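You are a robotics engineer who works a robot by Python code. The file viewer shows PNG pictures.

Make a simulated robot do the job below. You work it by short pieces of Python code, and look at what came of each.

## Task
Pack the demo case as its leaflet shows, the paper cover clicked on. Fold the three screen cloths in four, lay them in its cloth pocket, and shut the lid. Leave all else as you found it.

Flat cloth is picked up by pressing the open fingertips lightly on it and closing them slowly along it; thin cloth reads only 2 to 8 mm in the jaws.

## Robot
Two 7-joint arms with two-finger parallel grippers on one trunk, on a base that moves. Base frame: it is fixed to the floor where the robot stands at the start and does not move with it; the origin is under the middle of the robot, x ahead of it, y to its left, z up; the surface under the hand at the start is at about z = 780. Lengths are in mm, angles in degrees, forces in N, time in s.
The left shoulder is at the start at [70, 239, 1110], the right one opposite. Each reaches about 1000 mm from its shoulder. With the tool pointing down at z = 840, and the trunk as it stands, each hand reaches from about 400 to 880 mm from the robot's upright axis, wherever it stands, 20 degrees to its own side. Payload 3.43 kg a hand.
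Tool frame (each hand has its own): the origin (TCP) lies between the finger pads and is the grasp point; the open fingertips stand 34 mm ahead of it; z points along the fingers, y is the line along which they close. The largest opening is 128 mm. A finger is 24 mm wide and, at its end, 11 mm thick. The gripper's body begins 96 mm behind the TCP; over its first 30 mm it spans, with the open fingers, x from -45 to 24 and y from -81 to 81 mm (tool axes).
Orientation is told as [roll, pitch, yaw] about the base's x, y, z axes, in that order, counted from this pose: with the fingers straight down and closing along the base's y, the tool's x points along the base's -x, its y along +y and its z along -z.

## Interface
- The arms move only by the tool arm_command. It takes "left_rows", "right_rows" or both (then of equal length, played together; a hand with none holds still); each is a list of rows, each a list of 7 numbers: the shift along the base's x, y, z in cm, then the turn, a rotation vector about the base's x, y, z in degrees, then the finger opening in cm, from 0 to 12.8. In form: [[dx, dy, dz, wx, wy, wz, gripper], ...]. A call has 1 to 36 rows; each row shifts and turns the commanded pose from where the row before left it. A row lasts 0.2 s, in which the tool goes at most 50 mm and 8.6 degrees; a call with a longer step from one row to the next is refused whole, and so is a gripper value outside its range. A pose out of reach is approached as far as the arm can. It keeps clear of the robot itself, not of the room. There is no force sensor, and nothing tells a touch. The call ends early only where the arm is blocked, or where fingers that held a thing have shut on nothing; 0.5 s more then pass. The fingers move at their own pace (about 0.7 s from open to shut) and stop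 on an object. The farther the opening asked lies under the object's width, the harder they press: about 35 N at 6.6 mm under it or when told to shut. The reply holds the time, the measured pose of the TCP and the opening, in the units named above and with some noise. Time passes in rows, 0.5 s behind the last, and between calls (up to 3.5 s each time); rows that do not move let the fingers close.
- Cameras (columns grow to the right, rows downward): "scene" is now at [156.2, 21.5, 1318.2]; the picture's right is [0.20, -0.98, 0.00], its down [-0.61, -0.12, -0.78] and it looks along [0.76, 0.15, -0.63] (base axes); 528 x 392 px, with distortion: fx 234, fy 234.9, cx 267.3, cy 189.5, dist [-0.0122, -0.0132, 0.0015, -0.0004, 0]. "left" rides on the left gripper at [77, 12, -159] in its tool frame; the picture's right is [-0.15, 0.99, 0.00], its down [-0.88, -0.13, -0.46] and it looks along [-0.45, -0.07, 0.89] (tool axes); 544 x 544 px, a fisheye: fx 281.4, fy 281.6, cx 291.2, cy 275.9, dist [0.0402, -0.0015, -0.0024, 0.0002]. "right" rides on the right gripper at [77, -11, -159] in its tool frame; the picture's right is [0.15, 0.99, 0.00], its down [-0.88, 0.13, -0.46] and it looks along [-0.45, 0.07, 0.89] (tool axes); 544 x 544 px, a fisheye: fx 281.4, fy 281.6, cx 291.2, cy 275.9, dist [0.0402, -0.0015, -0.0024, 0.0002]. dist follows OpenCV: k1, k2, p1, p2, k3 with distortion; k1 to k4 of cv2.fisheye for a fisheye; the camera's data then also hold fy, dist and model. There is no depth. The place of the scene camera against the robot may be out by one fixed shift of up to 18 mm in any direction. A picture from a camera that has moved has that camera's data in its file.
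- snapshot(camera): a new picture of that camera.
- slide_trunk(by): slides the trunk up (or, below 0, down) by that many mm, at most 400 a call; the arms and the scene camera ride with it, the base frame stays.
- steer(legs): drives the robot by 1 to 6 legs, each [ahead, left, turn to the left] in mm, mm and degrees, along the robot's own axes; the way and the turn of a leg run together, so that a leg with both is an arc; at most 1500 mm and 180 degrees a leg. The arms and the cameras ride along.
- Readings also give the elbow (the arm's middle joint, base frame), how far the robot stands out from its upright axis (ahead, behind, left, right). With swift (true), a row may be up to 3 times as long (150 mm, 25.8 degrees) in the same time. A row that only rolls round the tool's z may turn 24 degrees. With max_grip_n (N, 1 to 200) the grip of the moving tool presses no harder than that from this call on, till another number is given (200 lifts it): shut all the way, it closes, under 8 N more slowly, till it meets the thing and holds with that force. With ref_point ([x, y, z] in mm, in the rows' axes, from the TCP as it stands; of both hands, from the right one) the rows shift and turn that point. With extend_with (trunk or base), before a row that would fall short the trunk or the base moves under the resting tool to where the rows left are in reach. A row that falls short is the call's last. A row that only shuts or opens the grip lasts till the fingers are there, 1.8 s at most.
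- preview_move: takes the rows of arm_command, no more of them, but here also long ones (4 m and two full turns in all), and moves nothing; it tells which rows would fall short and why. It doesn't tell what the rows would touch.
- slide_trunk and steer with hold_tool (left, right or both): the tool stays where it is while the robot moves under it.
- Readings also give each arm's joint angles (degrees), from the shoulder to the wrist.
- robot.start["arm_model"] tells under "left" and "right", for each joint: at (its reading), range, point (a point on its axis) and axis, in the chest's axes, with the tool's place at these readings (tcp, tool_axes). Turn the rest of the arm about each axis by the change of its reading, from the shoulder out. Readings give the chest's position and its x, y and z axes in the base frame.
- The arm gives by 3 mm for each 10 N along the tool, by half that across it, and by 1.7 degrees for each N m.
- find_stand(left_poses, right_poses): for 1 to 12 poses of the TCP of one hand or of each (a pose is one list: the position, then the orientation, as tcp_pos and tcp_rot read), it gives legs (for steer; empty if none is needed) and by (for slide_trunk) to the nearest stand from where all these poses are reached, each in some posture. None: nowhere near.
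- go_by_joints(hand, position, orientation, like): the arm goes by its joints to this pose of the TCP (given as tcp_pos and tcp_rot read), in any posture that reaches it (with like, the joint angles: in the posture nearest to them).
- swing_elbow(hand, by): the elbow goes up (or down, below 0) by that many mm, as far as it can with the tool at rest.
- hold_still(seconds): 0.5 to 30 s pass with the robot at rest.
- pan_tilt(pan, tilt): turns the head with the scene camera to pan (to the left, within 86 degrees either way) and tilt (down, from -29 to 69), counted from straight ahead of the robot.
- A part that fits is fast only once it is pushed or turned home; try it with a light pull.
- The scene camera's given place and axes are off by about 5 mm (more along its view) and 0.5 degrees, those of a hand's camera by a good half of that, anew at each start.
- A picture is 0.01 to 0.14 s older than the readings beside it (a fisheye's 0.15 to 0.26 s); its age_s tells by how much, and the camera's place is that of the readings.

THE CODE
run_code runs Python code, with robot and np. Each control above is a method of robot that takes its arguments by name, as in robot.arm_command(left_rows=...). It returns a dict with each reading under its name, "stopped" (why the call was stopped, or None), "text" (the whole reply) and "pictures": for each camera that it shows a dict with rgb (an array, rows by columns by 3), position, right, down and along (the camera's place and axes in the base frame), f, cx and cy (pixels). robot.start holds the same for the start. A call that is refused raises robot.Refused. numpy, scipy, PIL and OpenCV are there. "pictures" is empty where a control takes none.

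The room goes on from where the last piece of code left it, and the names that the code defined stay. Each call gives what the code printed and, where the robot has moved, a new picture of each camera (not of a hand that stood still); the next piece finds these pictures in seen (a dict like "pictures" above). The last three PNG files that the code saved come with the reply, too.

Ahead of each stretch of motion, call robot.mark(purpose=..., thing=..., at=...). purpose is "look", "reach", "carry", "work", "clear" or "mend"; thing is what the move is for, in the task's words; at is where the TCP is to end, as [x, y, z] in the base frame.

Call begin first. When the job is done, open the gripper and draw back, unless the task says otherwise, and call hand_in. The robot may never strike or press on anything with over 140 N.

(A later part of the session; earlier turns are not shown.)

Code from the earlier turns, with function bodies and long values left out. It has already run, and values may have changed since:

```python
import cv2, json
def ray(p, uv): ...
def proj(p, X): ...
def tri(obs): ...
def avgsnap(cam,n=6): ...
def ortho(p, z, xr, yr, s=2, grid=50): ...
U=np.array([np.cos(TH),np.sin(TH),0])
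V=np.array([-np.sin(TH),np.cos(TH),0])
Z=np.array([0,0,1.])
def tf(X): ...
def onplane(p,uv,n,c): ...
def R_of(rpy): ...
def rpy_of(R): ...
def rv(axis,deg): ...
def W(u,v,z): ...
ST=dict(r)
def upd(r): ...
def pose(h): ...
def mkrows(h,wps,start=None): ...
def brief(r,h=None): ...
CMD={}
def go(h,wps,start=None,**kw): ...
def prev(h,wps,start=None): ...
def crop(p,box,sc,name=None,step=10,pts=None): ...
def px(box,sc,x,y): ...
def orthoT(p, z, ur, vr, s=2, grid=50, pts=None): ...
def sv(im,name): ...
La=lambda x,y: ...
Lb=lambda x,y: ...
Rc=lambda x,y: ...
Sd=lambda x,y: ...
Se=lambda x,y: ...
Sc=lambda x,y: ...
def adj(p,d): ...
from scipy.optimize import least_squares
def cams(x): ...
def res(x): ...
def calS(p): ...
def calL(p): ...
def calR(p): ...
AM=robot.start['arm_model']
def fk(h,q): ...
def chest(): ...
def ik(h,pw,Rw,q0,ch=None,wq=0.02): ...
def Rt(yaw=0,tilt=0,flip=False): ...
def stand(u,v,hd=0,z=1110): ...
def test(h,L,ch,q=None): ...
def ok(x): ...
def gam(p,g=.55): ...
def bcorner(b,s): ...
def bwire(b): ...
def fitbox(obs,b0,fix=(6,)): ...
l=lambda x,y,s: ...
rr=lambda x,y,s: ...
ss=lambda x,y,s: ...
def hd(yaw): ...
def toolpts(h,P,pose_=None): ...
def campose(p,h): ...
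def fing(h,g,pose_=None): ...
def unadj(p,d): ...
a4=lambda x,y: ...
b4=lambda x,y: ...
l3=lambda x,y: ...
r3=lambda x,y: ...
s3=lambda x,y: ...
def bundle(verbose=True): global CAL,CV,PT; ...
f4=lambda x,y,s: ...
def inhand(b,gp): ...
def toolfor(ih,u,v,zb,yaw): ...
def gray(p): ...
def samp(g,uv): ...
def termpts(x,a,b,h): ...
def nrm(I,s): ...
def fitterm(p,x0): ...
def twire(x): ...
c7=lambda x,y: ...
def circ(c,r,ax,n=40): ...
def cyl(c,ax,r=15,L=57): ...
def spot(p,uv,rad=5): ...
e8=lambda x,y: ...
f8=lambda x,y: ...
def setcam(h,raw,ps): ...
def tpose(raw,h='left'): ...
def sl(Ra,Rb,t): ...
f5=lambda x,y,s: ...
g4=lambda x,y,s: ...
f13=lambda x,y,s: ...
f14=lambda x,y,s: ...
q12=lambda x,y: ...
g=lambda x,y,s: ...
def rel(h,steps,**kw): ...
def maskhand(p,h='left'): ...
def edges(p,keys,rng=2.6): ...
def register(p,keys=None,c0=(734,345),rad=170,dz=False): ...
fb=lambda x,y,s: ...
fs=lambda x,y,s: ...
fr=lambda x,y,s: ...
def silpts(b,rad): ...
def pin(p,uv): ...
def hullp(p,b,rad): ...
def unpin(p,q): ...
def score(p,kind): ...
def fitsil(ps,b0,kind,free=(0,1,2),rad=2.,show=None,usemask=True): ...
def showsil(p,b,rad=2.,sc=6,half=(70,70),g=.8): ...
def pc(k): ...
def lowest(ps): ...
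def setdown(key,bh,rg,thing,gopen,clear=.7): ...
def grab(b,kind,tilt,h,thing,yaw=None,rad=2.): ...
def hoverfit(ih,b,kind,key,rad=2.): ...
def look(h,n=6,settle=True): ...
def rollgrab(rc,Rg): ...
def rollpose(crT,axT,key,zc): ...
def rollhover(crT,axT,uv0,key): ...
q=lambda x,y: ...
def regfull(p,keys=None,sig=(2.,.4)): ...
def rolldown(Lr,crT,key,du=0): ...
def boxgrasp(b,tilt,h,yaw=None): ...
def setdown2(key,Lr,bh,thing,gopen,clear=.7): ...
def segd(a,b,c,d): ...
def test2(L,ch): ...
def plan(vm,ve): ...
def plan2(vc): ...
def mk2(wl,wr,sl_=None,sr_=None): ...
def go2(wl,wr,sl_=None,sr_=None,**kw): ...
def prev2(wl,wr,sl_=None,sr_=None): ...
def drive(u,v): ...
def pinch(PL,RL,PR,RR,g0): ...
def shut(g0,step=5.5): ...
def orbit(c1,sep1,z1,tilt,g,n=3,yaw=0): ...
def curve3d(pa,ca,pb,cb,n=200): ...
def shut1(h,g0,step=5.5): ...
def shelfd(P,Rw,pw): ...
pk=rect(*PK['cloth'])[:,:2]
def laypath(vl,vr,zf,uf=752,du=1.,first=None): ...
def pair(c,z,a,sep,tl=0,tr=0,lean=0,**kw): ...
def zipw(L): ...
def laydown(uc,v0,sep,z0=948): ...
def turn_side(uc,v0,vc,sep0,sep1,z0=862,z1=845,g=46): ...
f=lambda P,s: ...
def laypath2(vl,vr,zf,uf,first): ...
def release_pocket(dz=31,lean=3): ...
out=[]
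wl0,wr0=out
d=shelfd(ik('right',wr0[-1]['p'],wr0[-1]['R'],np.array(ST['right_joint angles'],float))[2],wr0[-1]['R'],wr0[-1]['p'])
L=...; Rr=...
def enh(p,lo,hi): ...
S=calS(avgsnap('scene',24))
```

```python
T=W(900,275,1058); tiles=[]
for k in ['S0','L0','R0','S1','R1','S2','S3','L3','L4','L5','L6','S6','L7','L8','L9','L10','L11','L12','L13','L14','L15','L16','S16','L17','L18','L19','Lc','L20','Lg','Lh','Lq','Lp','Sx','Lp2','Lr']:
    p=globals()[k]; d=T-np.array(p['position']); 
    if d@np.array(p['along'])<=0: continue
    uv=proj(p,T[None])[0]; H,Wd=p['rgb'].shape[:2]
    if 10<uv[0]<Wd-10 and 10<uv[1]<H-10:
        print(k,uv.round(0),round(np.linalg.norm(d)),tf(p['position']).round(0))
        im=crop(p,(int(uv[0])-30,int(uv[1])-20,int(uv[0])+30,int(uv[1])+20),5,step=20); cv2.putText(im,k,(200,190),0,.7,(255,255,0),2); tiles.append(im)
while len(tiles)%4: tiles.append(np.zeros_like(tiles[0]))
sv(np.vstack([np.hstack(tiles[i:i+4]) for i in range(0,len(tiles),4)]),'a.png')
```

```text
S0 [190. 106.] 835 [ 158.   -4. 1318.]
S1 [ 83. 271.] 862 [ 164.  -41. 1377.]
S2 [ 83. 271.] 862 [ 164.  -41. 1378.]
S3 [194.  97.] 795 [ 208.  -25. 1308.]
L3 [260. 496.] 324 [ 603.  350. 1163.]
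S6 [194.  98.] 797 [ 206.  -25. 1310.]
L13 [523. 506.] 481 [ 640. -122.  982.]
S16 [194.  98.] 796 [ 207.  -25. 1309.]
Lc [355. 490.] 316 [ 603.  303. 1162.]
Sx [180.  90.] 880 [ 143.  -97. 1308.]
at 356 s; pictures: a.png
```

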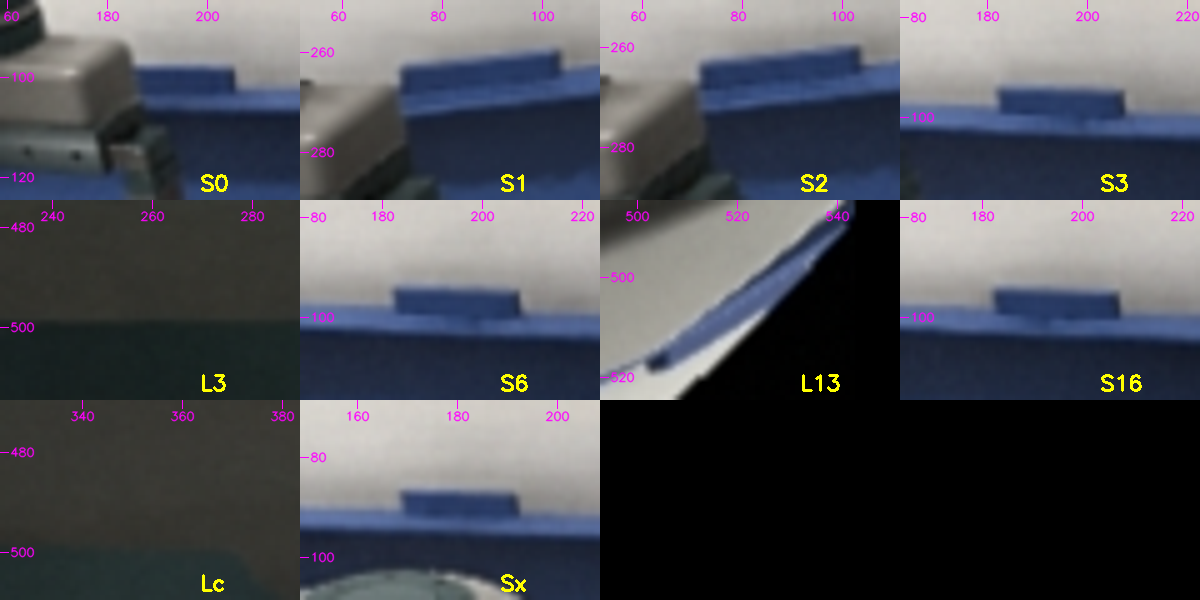

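```python
def ax(t): return W(np.sin(np.radians(t)),0,-np.cos(np.radians(t)))
tab=W(903,275,1058); Ppre=tab-ax(38)*(34+70)
wl=[dict(p=W(700,242,925),R=sl(CMD['left'][1],Rt(0,38),.18),g=40,v=34,b=35),dict(p=W(690,268,1045),R=sl(CMD['left'][1],Rt(0,38),.6),g=90,b=50),dict(p=Ppre,R=Rt(0,38),g=112,v=36)]
wr=[dict(p=W(680,95,905),R=Rt(99,0),v=34,b=35),dict(p=W(570,35,935),R=Rt(94,0),g=44,b=50),dict(p=W(505,-15,945),R=Rt(92,0))]
r=prev2(wl,wr,CMD['left'],CMD['right'])
q=np.array(ST['left_joint angles'],float)
for w in wl: q,e,P=ik('left',w['p'],w['R'],q); print(round(e),q.round(0),tf(P[3]).round(0),tf(P[5]).round(0))
H=np.array([857.,815.])
for th,t in [(99,38),(80,42),(60,48),(40,54),(20,59),(0,62)]:
    a=np.radians(th); c=H+250*np.array([-np.cos(a),np.sin(a)])+10*np.array([np.sin(a),np.cos(a)])
    p=W(c[0],275,c[1])-ax(t)*29; q,e,P=ik('left',p,Rt(0,t),q); print(th,c.round(0),round(e),q.round(0),tf(P[3]).round(0),tf(P[5]).round(0))
```

```text
14 rows (step 1): every row is in reach
0 [ 94.  18. -89.  82.  85. -84. -10.] [ 479.  546. 1141.] [ 655.  258. 1156.]
0 [100.  25. -83.  96.  79. -86.  33.] [ 456.  598. 1189.] [ 589.  294. 1257.]
0 [105.  13. -83.  63.  69. -82.  50.] [ 471.  510. 1228.] [ 694.  275. 1326.]
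99 [ 906. 1060.] 0 [101.   9. -84.  51.  67. -75.  44.] [ 482.  478. 1195.] [ 743.  275. 1269.]
80 [ 823. 1063.] 0 [101.  19. -84.  81.  62. -81.  63.] [ 469.  556. 1194.] [ 646.  275. 1260.]
60 [ 741. 1037.] 0 [ 99.  25. -85. 105.  52. -87.  80.] [ 458.  600. 1175.] [ 544.  275. 1214.]
40 [672. 983.] 0 [ 93.  27. -89. 123.  40. -94.  93.] [ 456.  613. 1136.] [ 458.  275. 1139.]
20 [625. 910.] 0 [  85.   26.  -97.  132.   23. -101.  102.] [ 458.  607. 1075.] [ 398.  275. 1046.]
0 [607. 825.] 0 [  77.   25. -106.  130.    7. -102.  106.] [ 450.  598. 1012.] [373. 275. 949.]
at 356 s; pictures: scene
```

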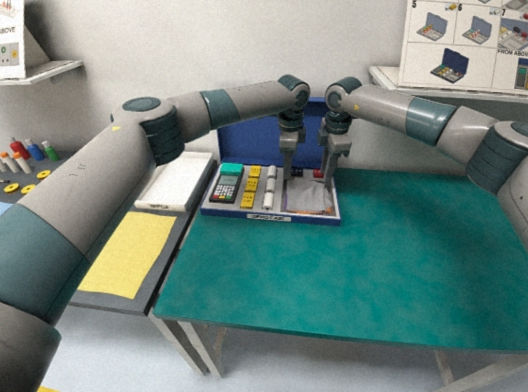

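```python
print(AM['left']['range'])
robot.mark(purpose='reach',thing='lid of the demo case, by its tab',at=[float(x) for x in tab-ax(38)*29])
r=go2(wl,wr,CMD['left'],CMD['right'])
LA=look('left',n=14); Rr=look('right',n=10,settle=False); S=calS(avgsnap('scene',16))
crop(LA,(200,170,380,290),7,'a.png',step=10); crop(gam(S,.9),(190,80,360,230),7,'c.png',step=20); crop(gam(Rr,.9),(20,220,220,380),6,'b.png',step=20);
```

```text
[[-66.0, 170.0], [-23.0, 147.0], [-147.0, 147.0], [2.0, 144.0], [-164.0, 164.0], [-115.0, 115.0], [-172.0, 172.0]]
left tf [ 839.7  275.6 1139.8] rot [0.0, -38.0, 8.9] gap 112.0 J [105.9, 13.3, -83.6, 64.1, 70.1, -81.2, 50.6] elb [ 467.3  514.9 1233. ]
right tf [504.9 -15.9 945.3] rot [0.1, 0.0, 101.3] gap 44.0 J [95.8, 47.7, -85.5, 120.5, -82.3, 95.5, 161.4] elb [ 374.5 -327.1 1147. ]
t 359.6 stopped None chest z 1113.0
  err L [ 0.7  0.6 -0.2] R [-0.1 -0.9  0.3]
at 360 s; pictures: scene, right, left, a.png, c.png, b.png
```

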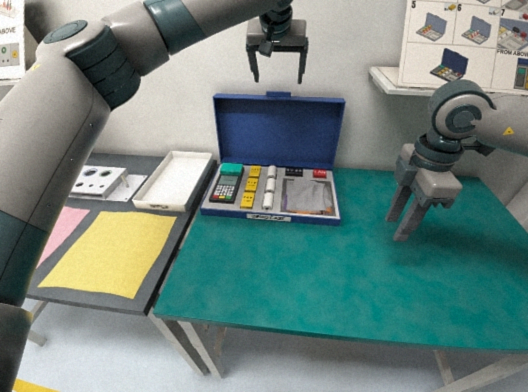

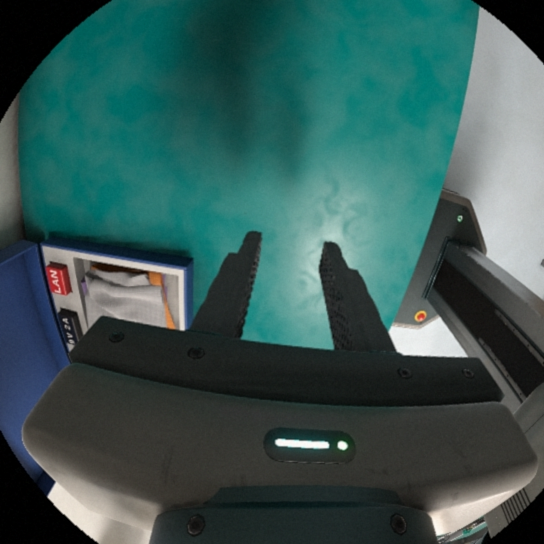

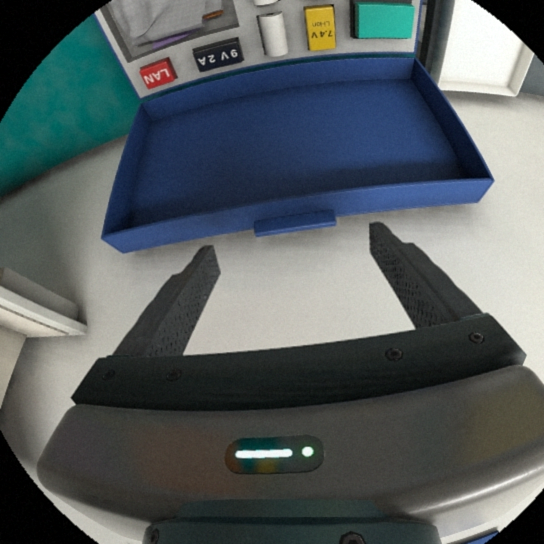

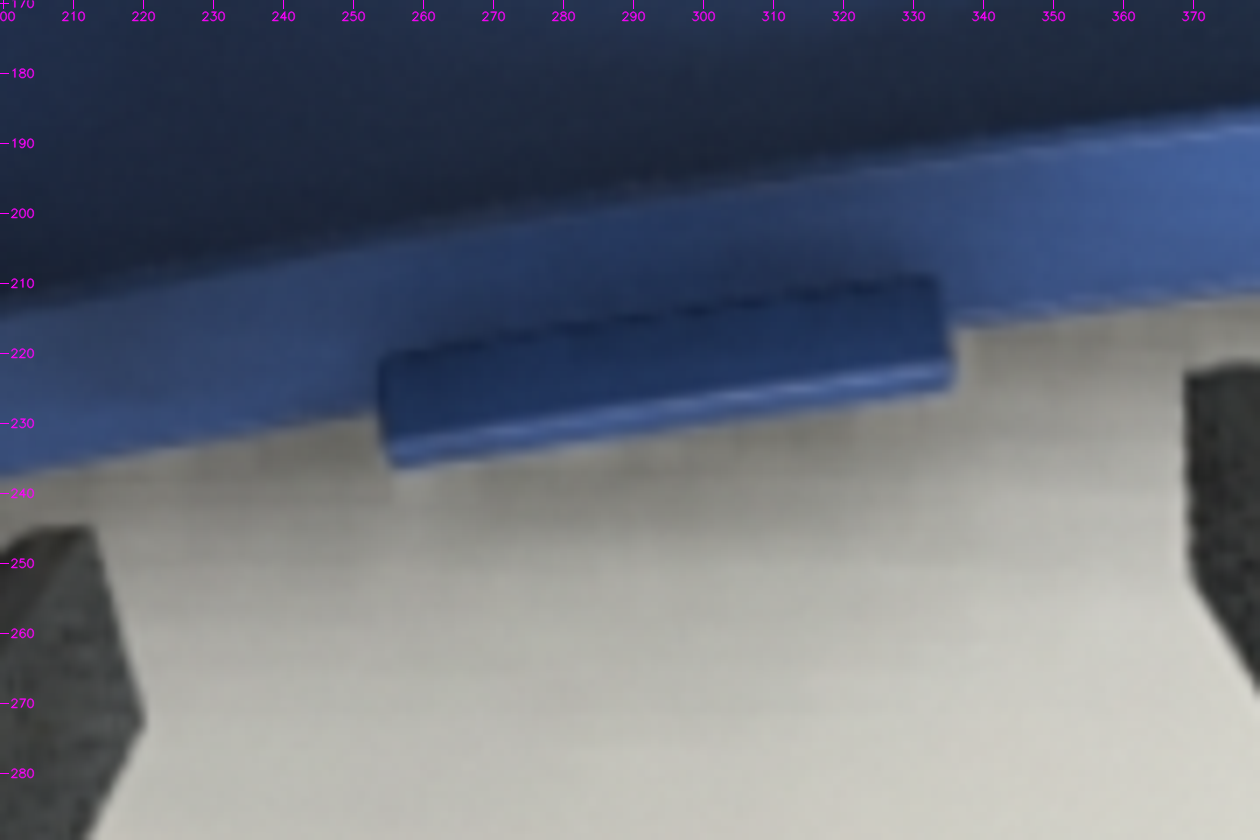

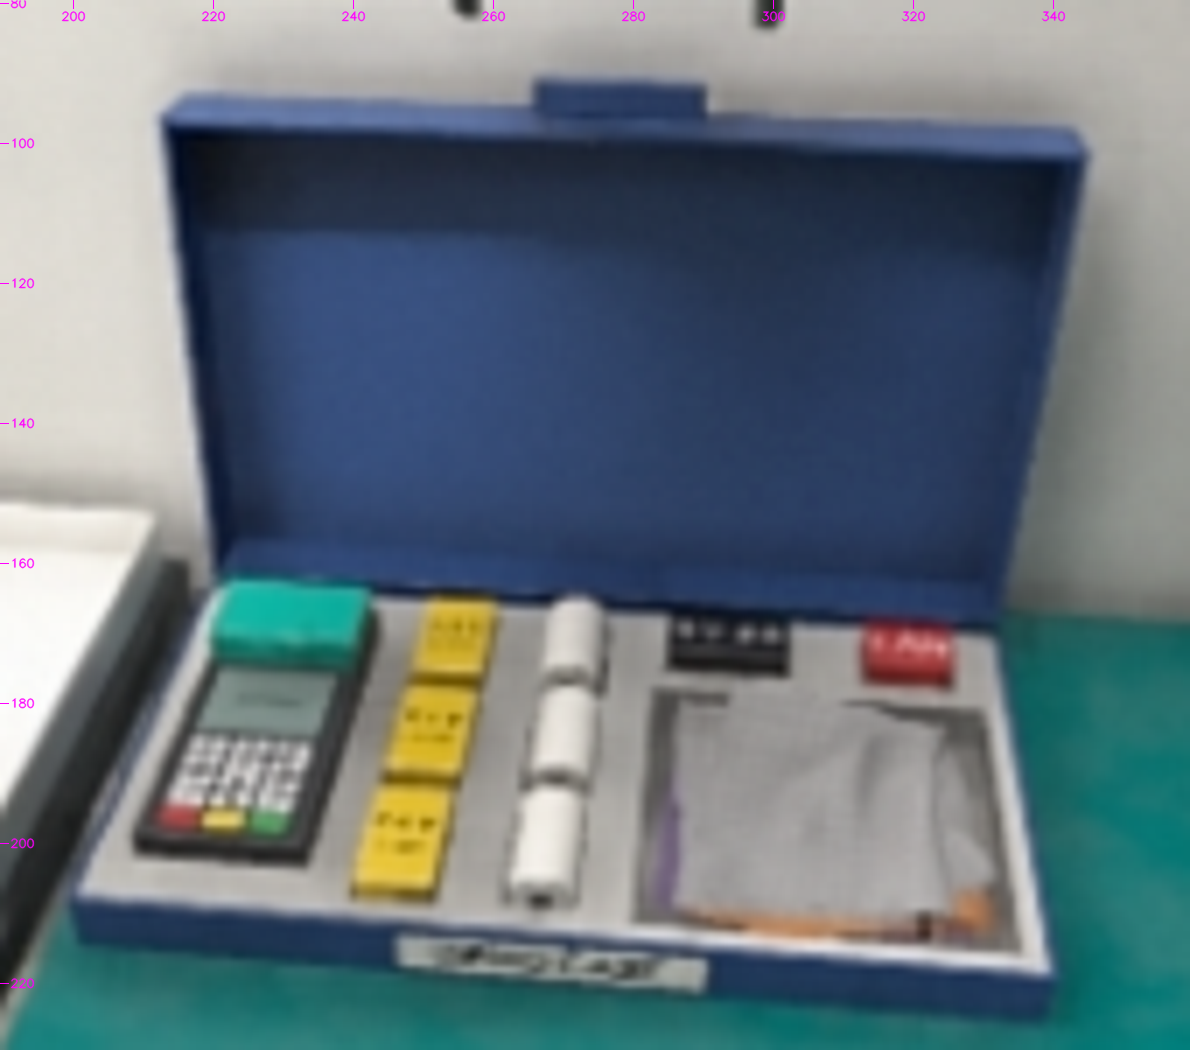

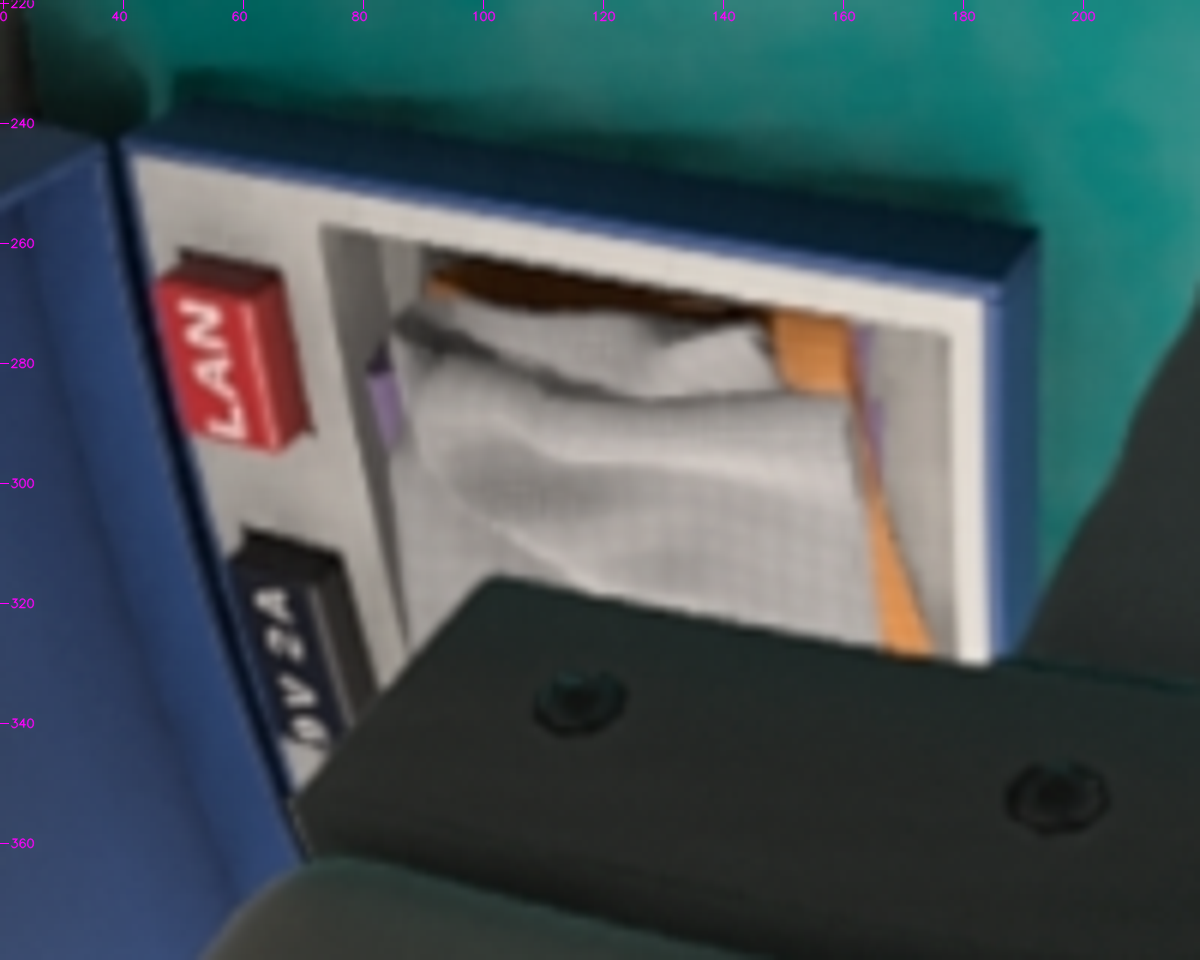

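```python
g=gam(LA,.7)
a=np.hstack([crop(g,(90,220,140,260),10,step=5),crop(g,(460,168,510,208),10,step=5)])
b=np.hstack([crop(g,(120,82,170,122),10,step=5),crop(g,(395,40,445,80),10,step=5)])
sv(np.vstack([a,b]),'a.png')
g=gam(S,.8)
sv(np.vstack([np.hstack([crop(g,(206,86,230,104),16,step=4),crop(g,(262,85,294,103),16,step=4),crop(g,(330,91,350,109),16,step=4)])]),'b.png')
crop(gam(Rr,.6),(10,225,70,275),14,'c.png',step=5);
```

```text
at 360 s; pictures: a.png, b.png, c.png
```

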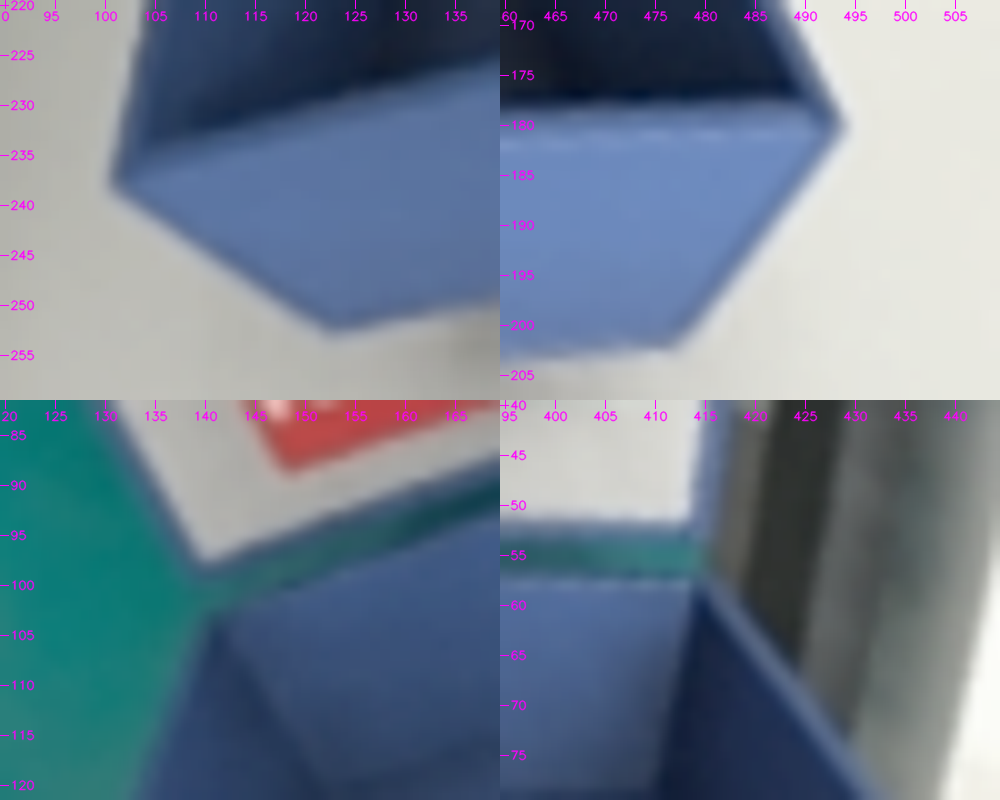

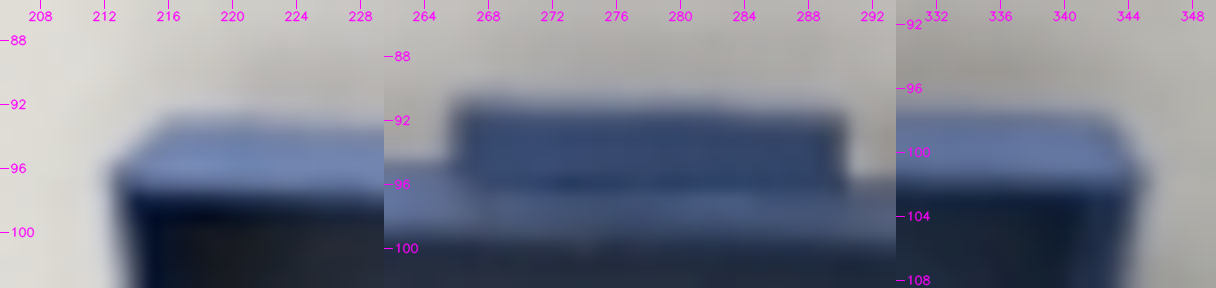

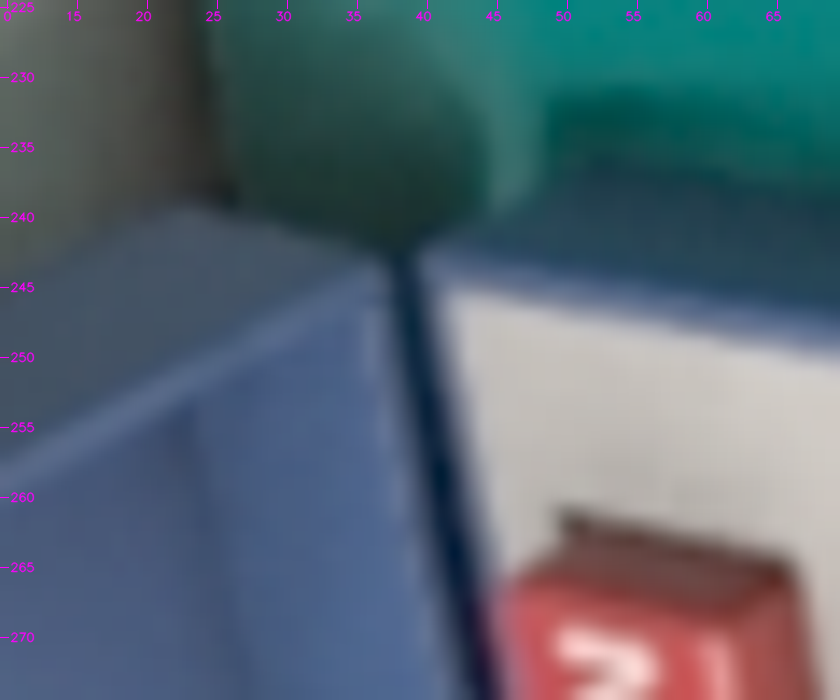

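```python
names=['u0','z0','th','Ll','D','v0','v1','n0','n1','t','va','vb']
x0=np.array([858,814,99,240,35,66,485,22,27,17,235,315.])
def lidpt(x,r,n,v):
    a=np.radians(x[2]); return W(x[0]-r*np.cos(a)+n*np.sin(a),v,x[1]+r*np.sin(a)+n*np.cos(a))
def obs(x):
    u0,z0,th,Ll,D,v0,v1,n0,n1,t,va,vb=x; P=lambda r,n,v: lidpt(x,r,n,v)
    return [(LA,P(Ll,0,v0),(100.2,237.8),1),(LA,P(Ll,0,v1),(494.2,179.9),1),(LA,P(Ll,D,v0),(122.5,253.2),1),(LA,P(Ll,D,v1),(477.7,202.3),1),
      (LA,P(0,0,v0),(139.8,102.8),.6),(LA,P(0,0,v1),(415.3,56.8),.6),
      (LA,P(Ll,n0,va),(253.3,220.5),1),(LA,P(Ll,n0,vb),(333.3,208.7),1),(LA,P(Ll+t,n1,va),(255.6,236.8),1),(LA,P(Ll+t,n1,vb),(335.7,224.8),1),(LA,P(Ll+t,n0,va),(254.3,233),.6),(LA,P(Ll+t,n0,vb),(336.2,221),.6),
      (S,P(Ll,0,v1),(212.2,96.0),1),(S,P(Ll,0,v0),(345.2,101.3),1),(S,P(Ll,D,v1),(215.6,92.6),.7),(S,P(Ll,D,v0),(343,97.4),.7),
      (S,P(Ll+t,n1,vb),(265.6,90.5),1),(S,P(Ll+t,n1,va),(290.3,91.4),1),
      (Rr,P(0,0,v0),(37.3,242.7),1),(Rr,P(0,D,v0),(22.8,238.8),1)]
def res(x): return np.r_[np.concatenate([(proj(p,X[None])[0]-uv)*w for p,X,uv,w in obs(x)]),(x[6]-x[5]-419)*.3,(x[3]-239)*.2]
s=least_squares(res,x0); XL=s.x; print(dict(zip(names,XL.round(1)))); print(res(XL).round(1))
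J=s.jac; print('sd',np.sqrt(np.diag(np.linalg.inv(J.T@J))*(s.fun**2).sum()/(len(s.fun)-12)).round(1))
# base box top corners
for nm,o in dict(backright=[(LA,(138.7,100.2)),(Rr,(39.2,242.3))],frontright=[(Rr,(186,266.5)),(S,(340.3,218.7))]).items():
    X,e=tri(o); print(nm,tf(X).round(1),e)
print('tab centre',tf(lidpt(XL,XL[3]+XL[9]/2,(XL[7]+XL[8])/2,(XL[10]+XL[11])/2)).round(1),'back top',tf(lidpt(XL,XL[3],XL[4],275)).round(1))
```

```text
{'u0': np.float64(860.5), 'z0': np.float64(809.7), 'th': np.float64(94.7), 'Ll': np.float64(240.6), 'D': np.float64(41.9), 'v0': np.float64(66.8), 'v1': np.float64(486.6), 'n0': np.float64(26.6), 'n1': np.float64(33.7), 't': np.float64(14.7), 'va': np.float64(236.7), 'vb': np.float64(316.4)}
[-0.3 -0.5 -0.   1.1 -0.5 -0.7 -0.1  0.7  0.4 -0.3  0.1  0.7  0.1 -0.3  0.2  0.1  0.  -0.4  0.1  0.4 -0.2  0.  -0.1  0.3 -0.2  0.2  0.6  0.5  0.1  0.2  0.4
  0.5  0.4  0.3  0.5  0.3  0.7  0.4 -0.4  0.3  0.2  0.3]
sd [0.9 0.9 0.3 0.9 0.7 0.4 0.6 0.8 1.4 0.6 0.4 0.3]
backright [856.6  65.3 809.6] [0.7, 0.7]
frontright [618.8  66.3 807.4] [2.1, 2.1]
tab centre [ 910.9  276.6 1054.4] back top [ 921.9  275.  1046.1]
at 360 s; pictures: none, as the robot has not moved
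```

```python
PIV=np.array([3,0,29.3])
def tabpose(x,t): 
    c=lidpt(x,x[3]+9.5,(x[7]+x[8])/2,(x[10]+x[11])/2); R=Rt(0,t); return c-R@PIV,R
Pg,Rg=tabpose(XL,34); print(tf(Pg), tf(Rg[:,0]).round(2))
wps=[dict(p=Pg-ax(34)*22,R=Rg,g=98,v=22)]
r=prev('left',wps+[dict(p=Pg)])
robot.mark(purpose='reach',thing='lid of the demo case, by its tab',at=[float(x) for x in Pg])
r=go('left',wps,CMD['left'])
LB=look('left',n=14)
P=lambda r,n,v: lidpt(XL,r,n,v); u0,z0,th,Ll,D,v0,v1,n0,n1,t,va,vb=XL
polys=[np.array([P(Ll,n0,va),P(Ll+t,n0,va),P(Ll+t,n0,vb),P(Ll,n0,vb),P(Ll,n0,va)]),np.array([P(Ll+t,n1,va),P(Ll+t,n1,vb)]),np.array([P(Ll,0,v) for v in np.linspace(200,350,8)]),np.array([P(Ll,D,v) for v in np.linspace(200,350,8)])]
crop(gam(LB,.7),(200,170,380,290),7,'a.png',step=10,pts=polys); crop(gam(LB,.7),(200,170,380,290),7,'b.png',step=10);
```

```text
[ 897.1  276.6 1082.5] [-0.8  0.  -0.6]
4 rows: every row is in reach
left tf [ 885.1  275.3 1100. ] rot [0.3, -34.2, 8.7] gap 98.0 J [102.7, 6.5, -83.0, 46.1, 71.4, -78.1, 39.6] elb [ 478.2  463.4 1212. ]
t 361.3 stopped None chest z 1113.0
  err [ 0.3 -1.2 -0.7] ang 0.5
at 362 s; pictures: scene, left, a.png, b.png
```

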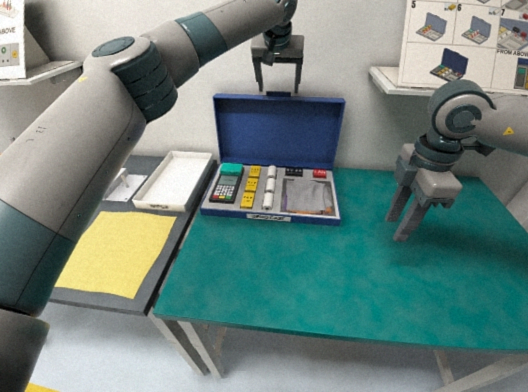

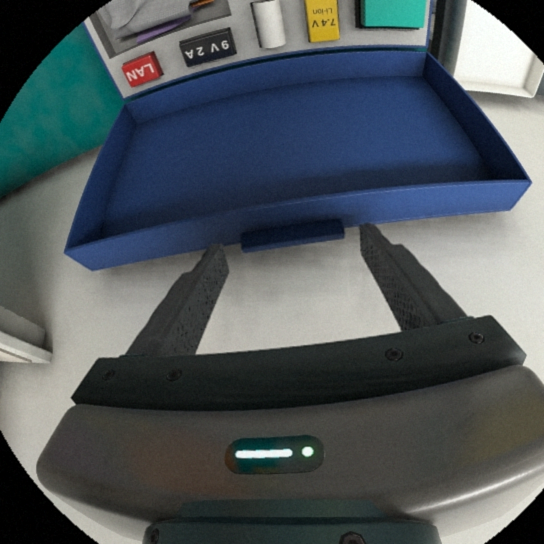

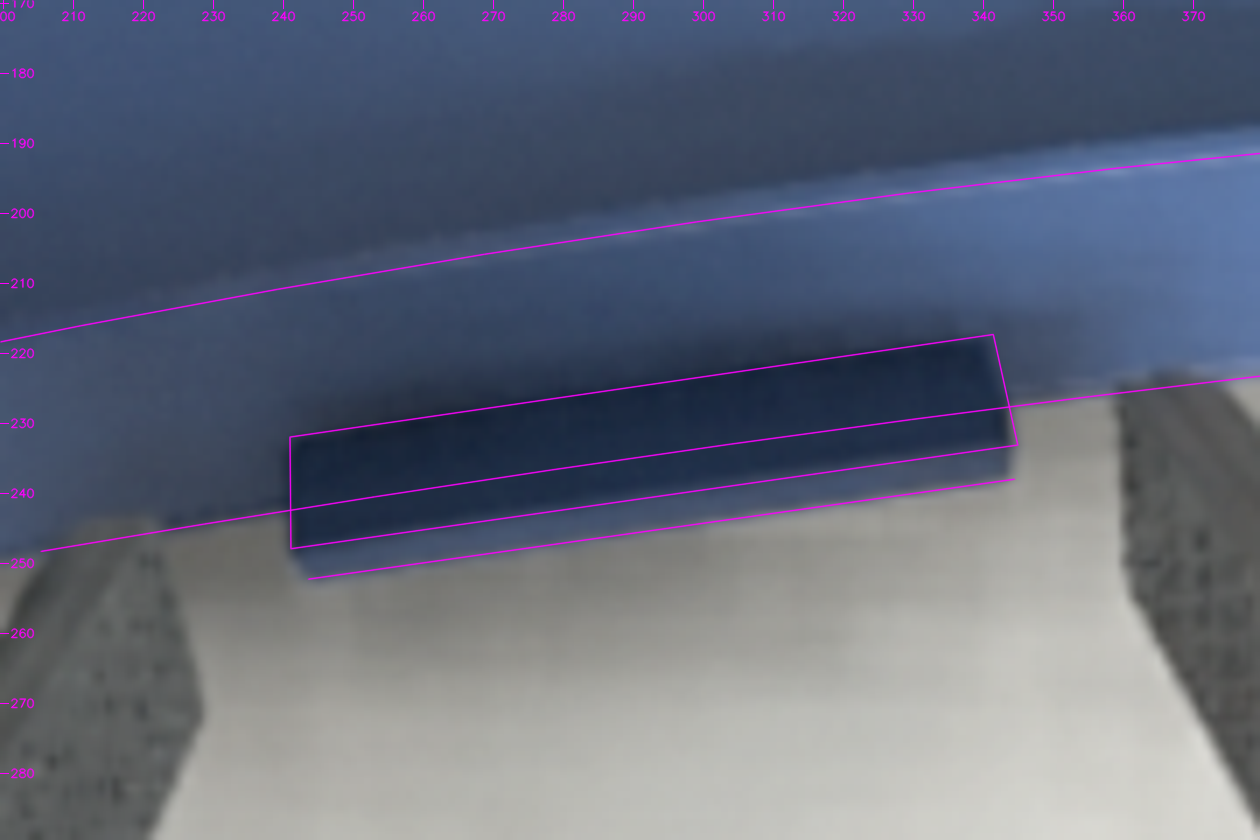

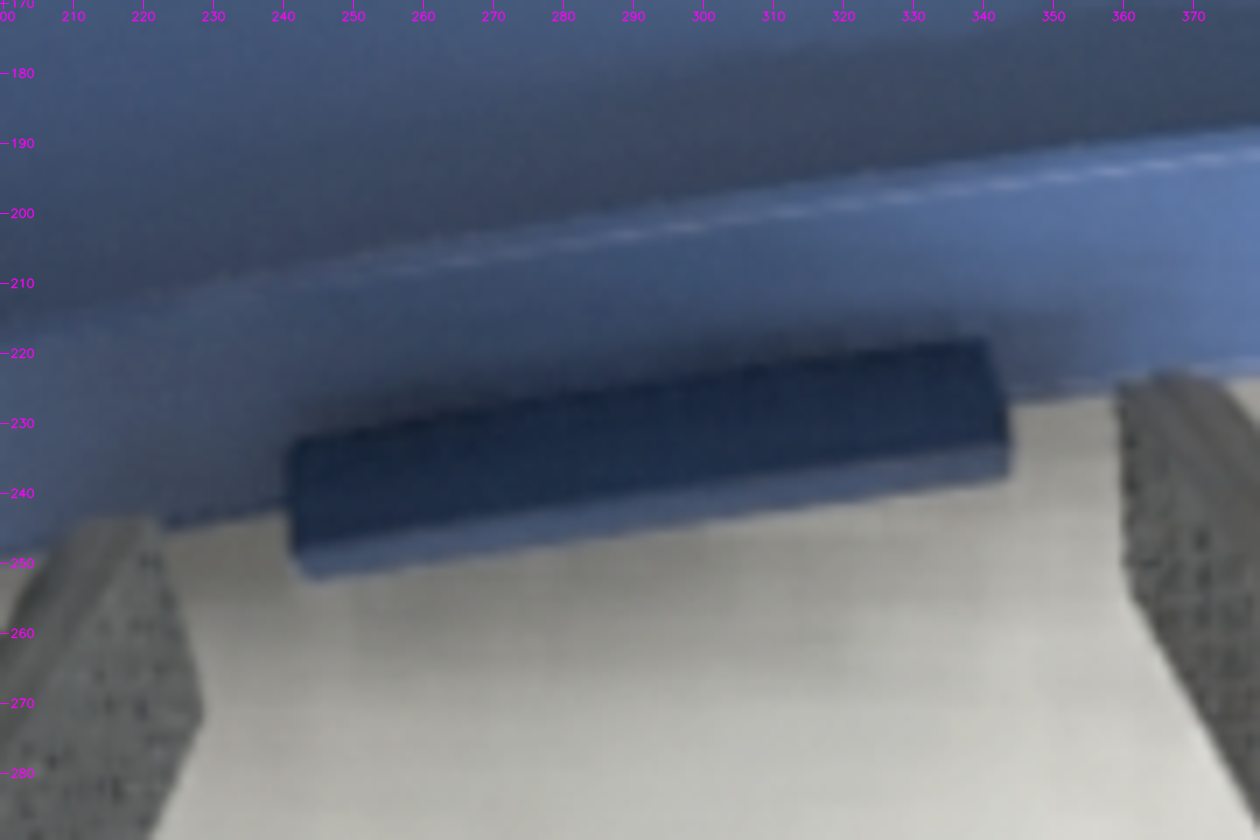

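```python
r=go('left',[dict(p=Pg-ax(34)*5,v=9,g=92),dict(p=Pg,v=5),dict(n=1),dict(g=0)],CMD['left'],max_grip_n=18)
LC=look('left',n=12)
crop(gam(LC,.7),(200,170,380,290),7,'a.png',step=10,pts=polys);
```

```text
left tf [ 898.3  276.  1083.6] rot [0.0, -34.1, 8.7] gap 80.0 J [101.3, 4.9, -82.7, 41.6, 71.1, -76.0, 36.9] elb [ 481.3  450.9 1202. ]
t 363.7 stopped None chest z 1113.1
  err [ 1.2 -0.5  1.1] ang 0.5
at 364 s; pictures: scene, left, a.png
```

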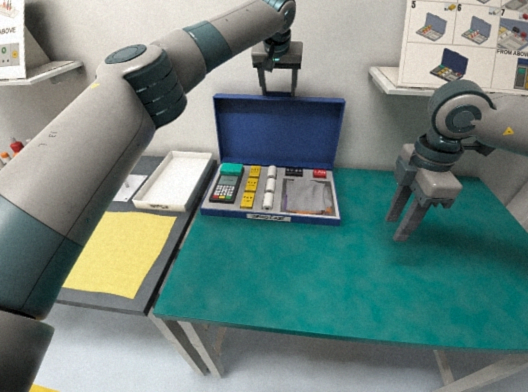

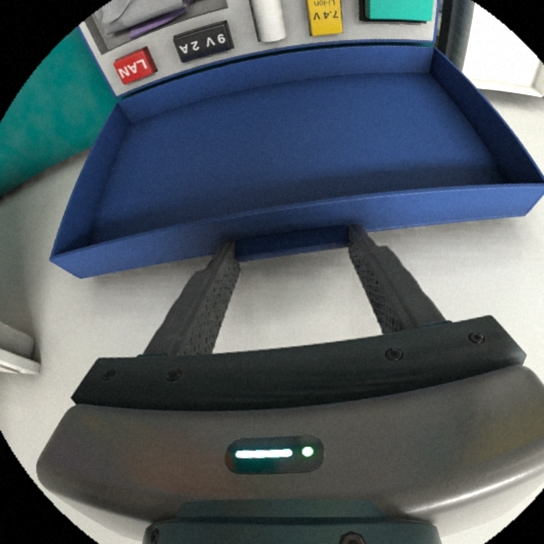

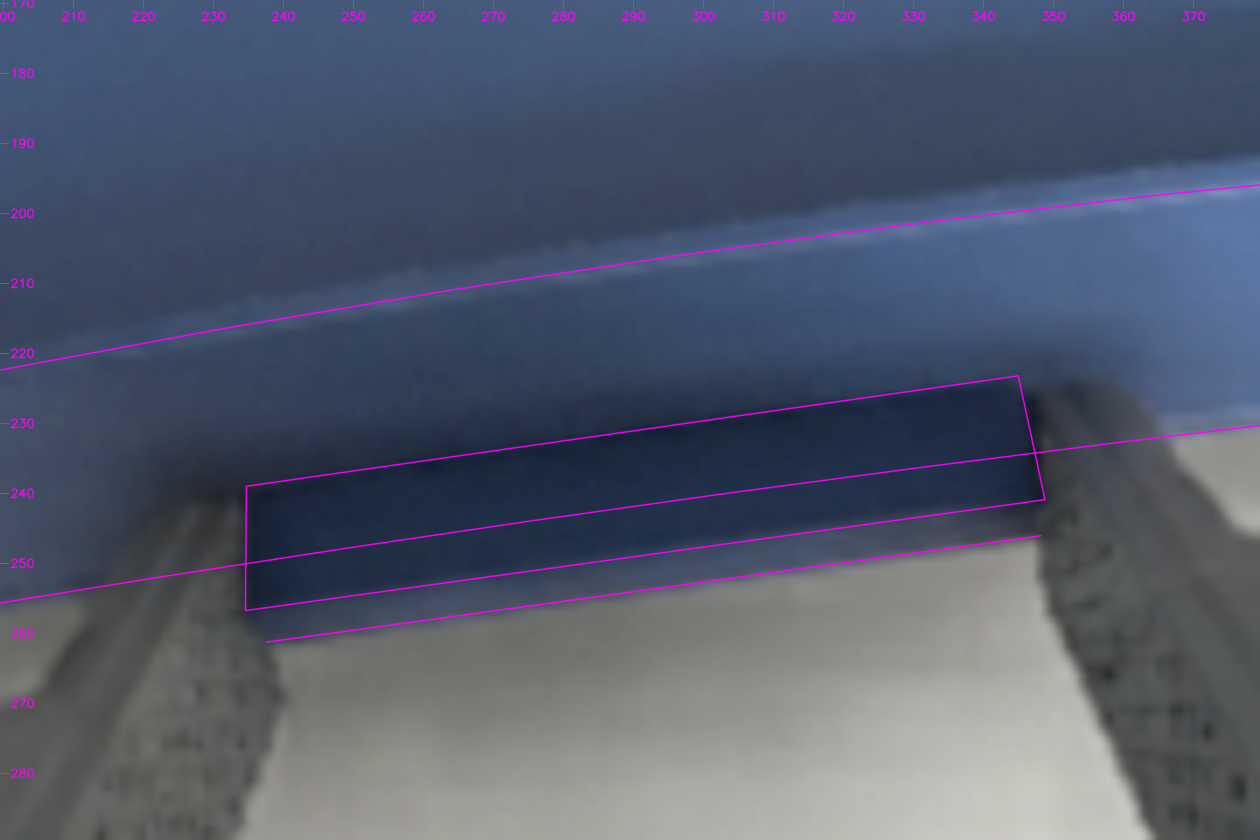

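```python
H=np.array([858.4,808.1]); th0=XL[2]
c0=tf(Pg+Rg@PIV); d0=np.array([c0[0]-H[0],c0[2]-H[1]]); a=np.radians(th0)
Rp=d0@[-np.cos(a),np.sin(a)]+0.7; Np=d0@[np.sin(a),np.cos(a)]+0.8; print(Rp,Np)
def arc(th):
    a=np.radians(th); c=H+Rp*np.array([-np.cos(a),np.sin(a)])+Np*np.array([np.sin(a),np.cos(a)])
    t=70+(34-70)*th/th0; R=Rt(0,t); return dict(p=W(c[0],c0[1],c[1])-R@PIV,R=R)
ths1=[93.5,91,87.5,83.5,79,74.5,70,65.5,61,56.5,52.5,49,47]
ths2=[45.5,42.5,38.5,34,29.5,25,20.5,16.5,12.5,9,6,3.8,2.2,1,0.2]
r=prev('left',[arc(t) for t in ths1+ths2])
if 'every row' in r['text']:
    robot.mark(purpose='work',thing='shut the lid of the demo case',at=[float(x) for x in arc(0)['p']])
    r=go('left',[arc(t) for t in ths1],CMD['left'])
    LD=look('left',n=12,settle=True); S=calS(avgsnap('scene'))
    def lidpolys(th):
        x=XL.copy(); a=np.radians(th); x[2]=th
        e=np.array([XL[0]-H[0],XL[1]-H[1]]); a0=np.radians(th0); dr=e@[-np.cos(a0),np.sin(a0)]; dn=e@[np.sin(a0),np.cos(a0)]
        x[:2]=H+dr*np.array([-np.cos(a),np.sin(a)])+dn*np.array([np.sin(a),np.cos(a)])
        P=lambda r,n,v: lidpt(x,r,n,v)
        return [np.array([P(Ll,n0,va),P(Ll+t,n0,va),P(Ll+t,n0,vb),P(Ll,n0,vb),P(Ll,n0,va)]),np.array([P(Ll+t,n1,va),P(Ll+t,n1,vb)]),np.array([P(Ll,0,v) for v in np.linspace(v0,v1,20)]),np.array([P(Ll,D,v) for v in np.linspace(v0,v1,20)])]
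    t=XL[9]
    crop(gam(LD,.7),(200,170,380,290),7,'a.png',step=10,pts=lidpolys(47));
```

```text
252.58045170773786 32.93280975091871
28 rows: every row is in reach
left tf [ 689.4  274.9 1035.2] rot [0.1, -52.5, 9.2] gap 80.0 J [99.2, 26.8, -90.4, 114.9, 46.3, -88.4, 88.9] elb [ 452.4  610.5 1177. ]
t 367.3 stopped None chest z 1113.2
  err [ 0.5 -1.6 -0.4] ang 0.4
at 368 s; pictures: scene, left, a.png
```

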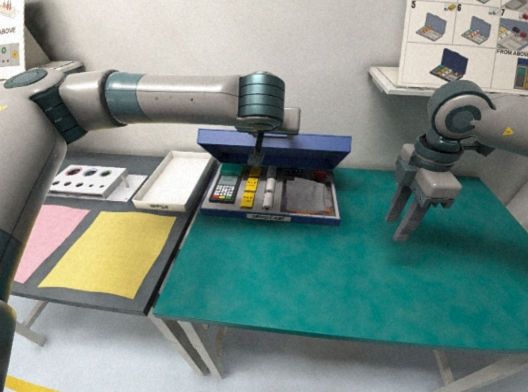

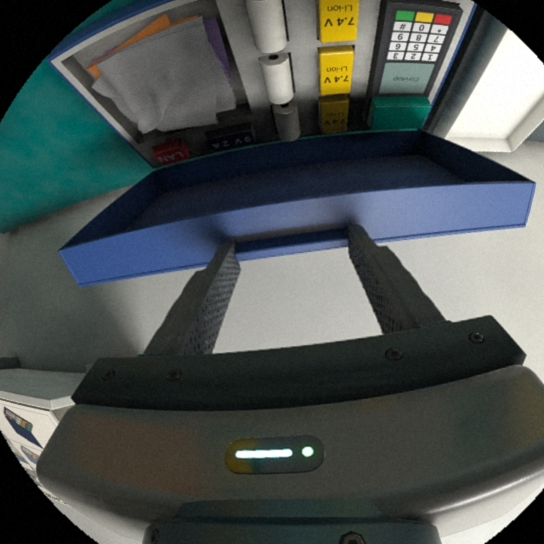

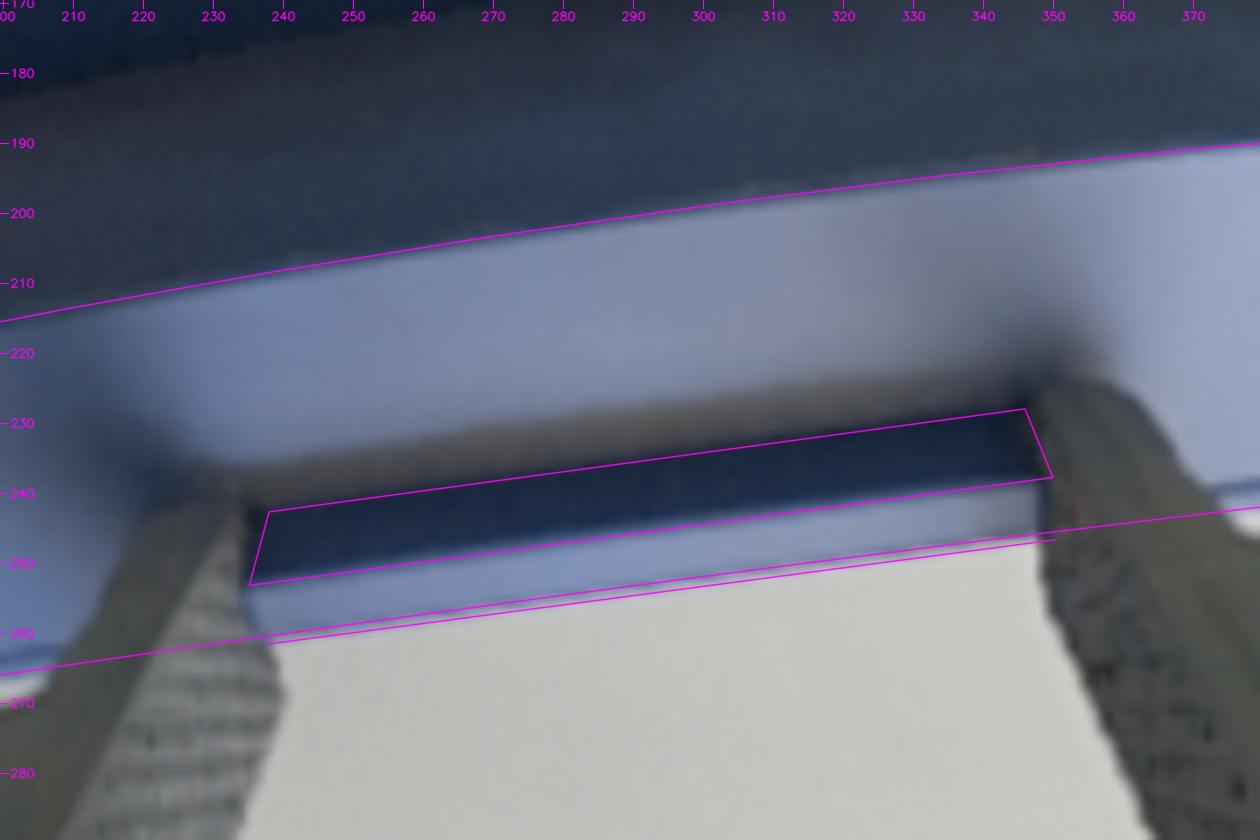

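```python
sv(orthoT(gam(LD,.7),812,(600,870),(50,500),2.8,0),'a.png')
sv(orthoT(gam(LD,.8),810,(610,810),(65,260),5,20,pts=[pk]),'b.png')
```

```text
at 368 s; pictures: a.png, b.png
```

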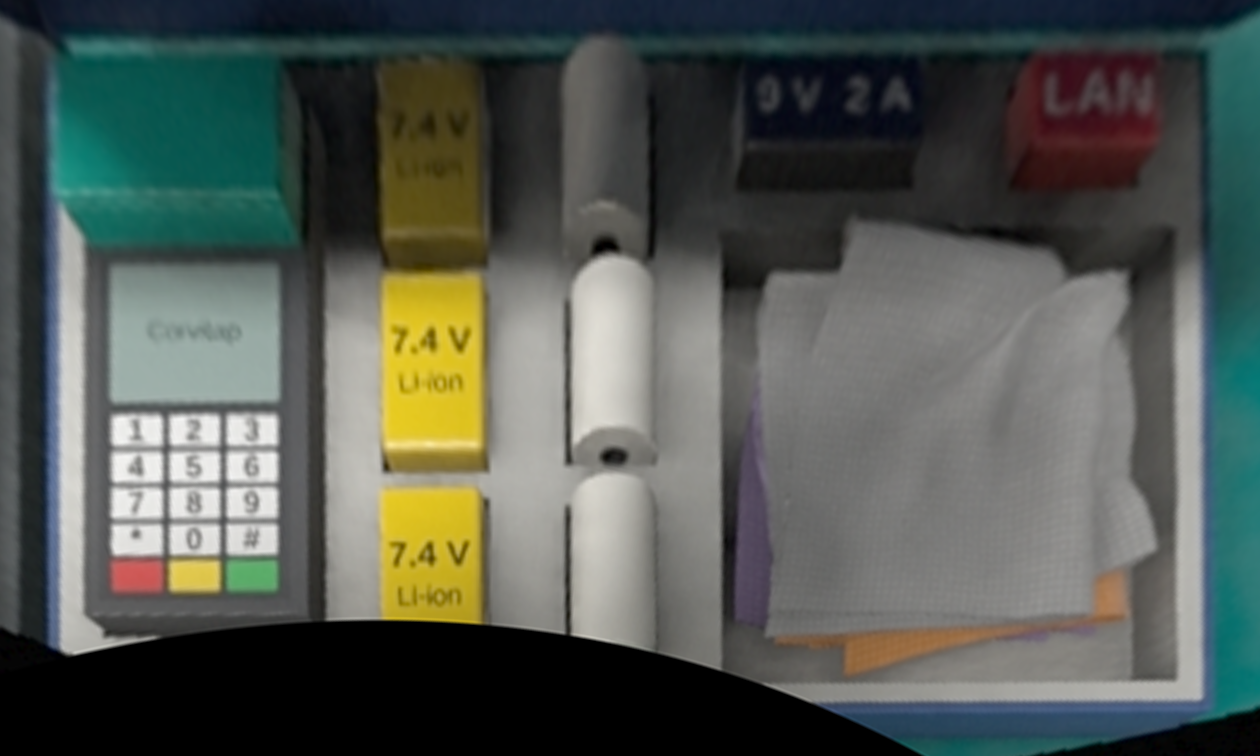

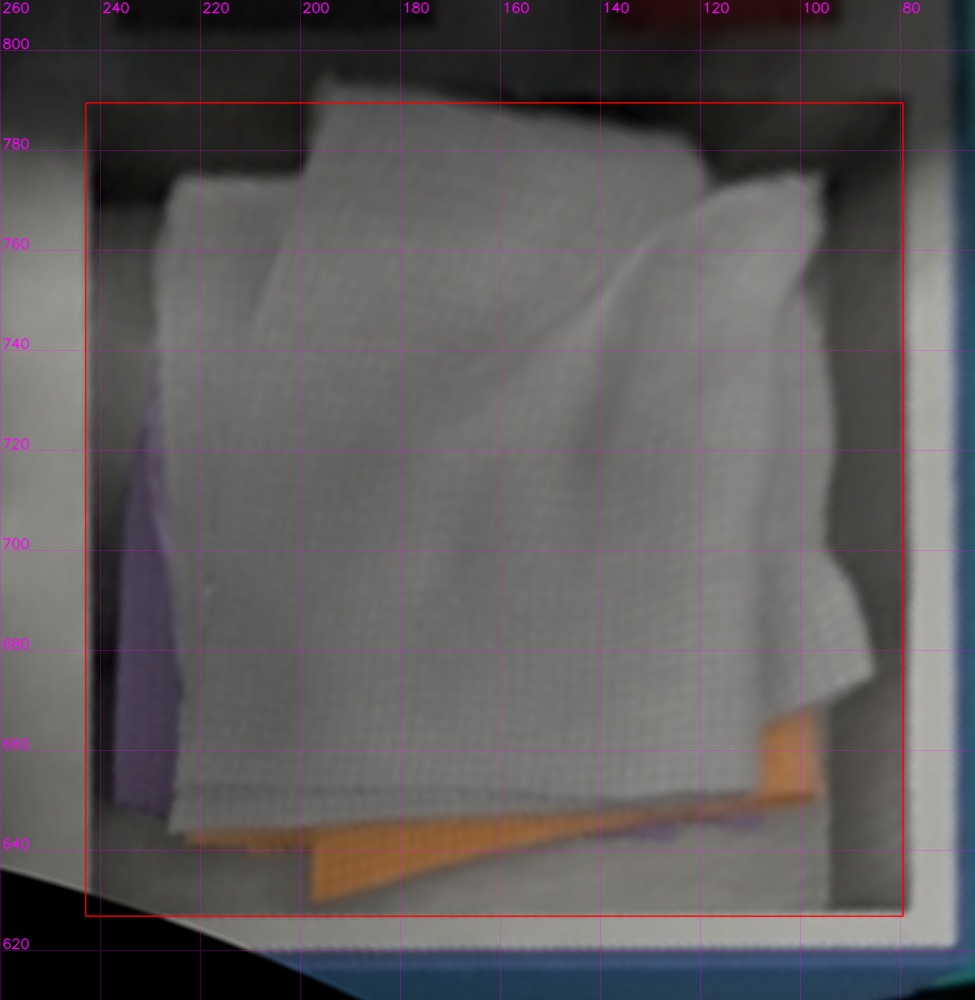

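```python
r=go('left',[arc(t) for t in ths2],CMD['left'])
LE=look('left',n=12); Rr=look('right',n=12,settle=False); S=calS(avgsnap('scene'))
crop(gam(LE,.7),(200,170,380,290),7,'a.png',step=10,pts=lidpolys(0)); crop(gam(Rr,.6),(20,220,220,380),6,'b.png',step=20);
```

```text
left tf [580.  274.7 855.9] rot [0.0, -70.8, 9.3] gap 80.0 J [79.4, 22.6, -113.5, 131.5, -1.1, -107.4, 111.3] elb [ 457.3  584.4 1027. ]
t 371.2 stopped None chest z 1113.9
  err [ 0.5 -1.8  1.1] ang 0.9
at 372 s; pictures: scene, left, a.png, b.png
```

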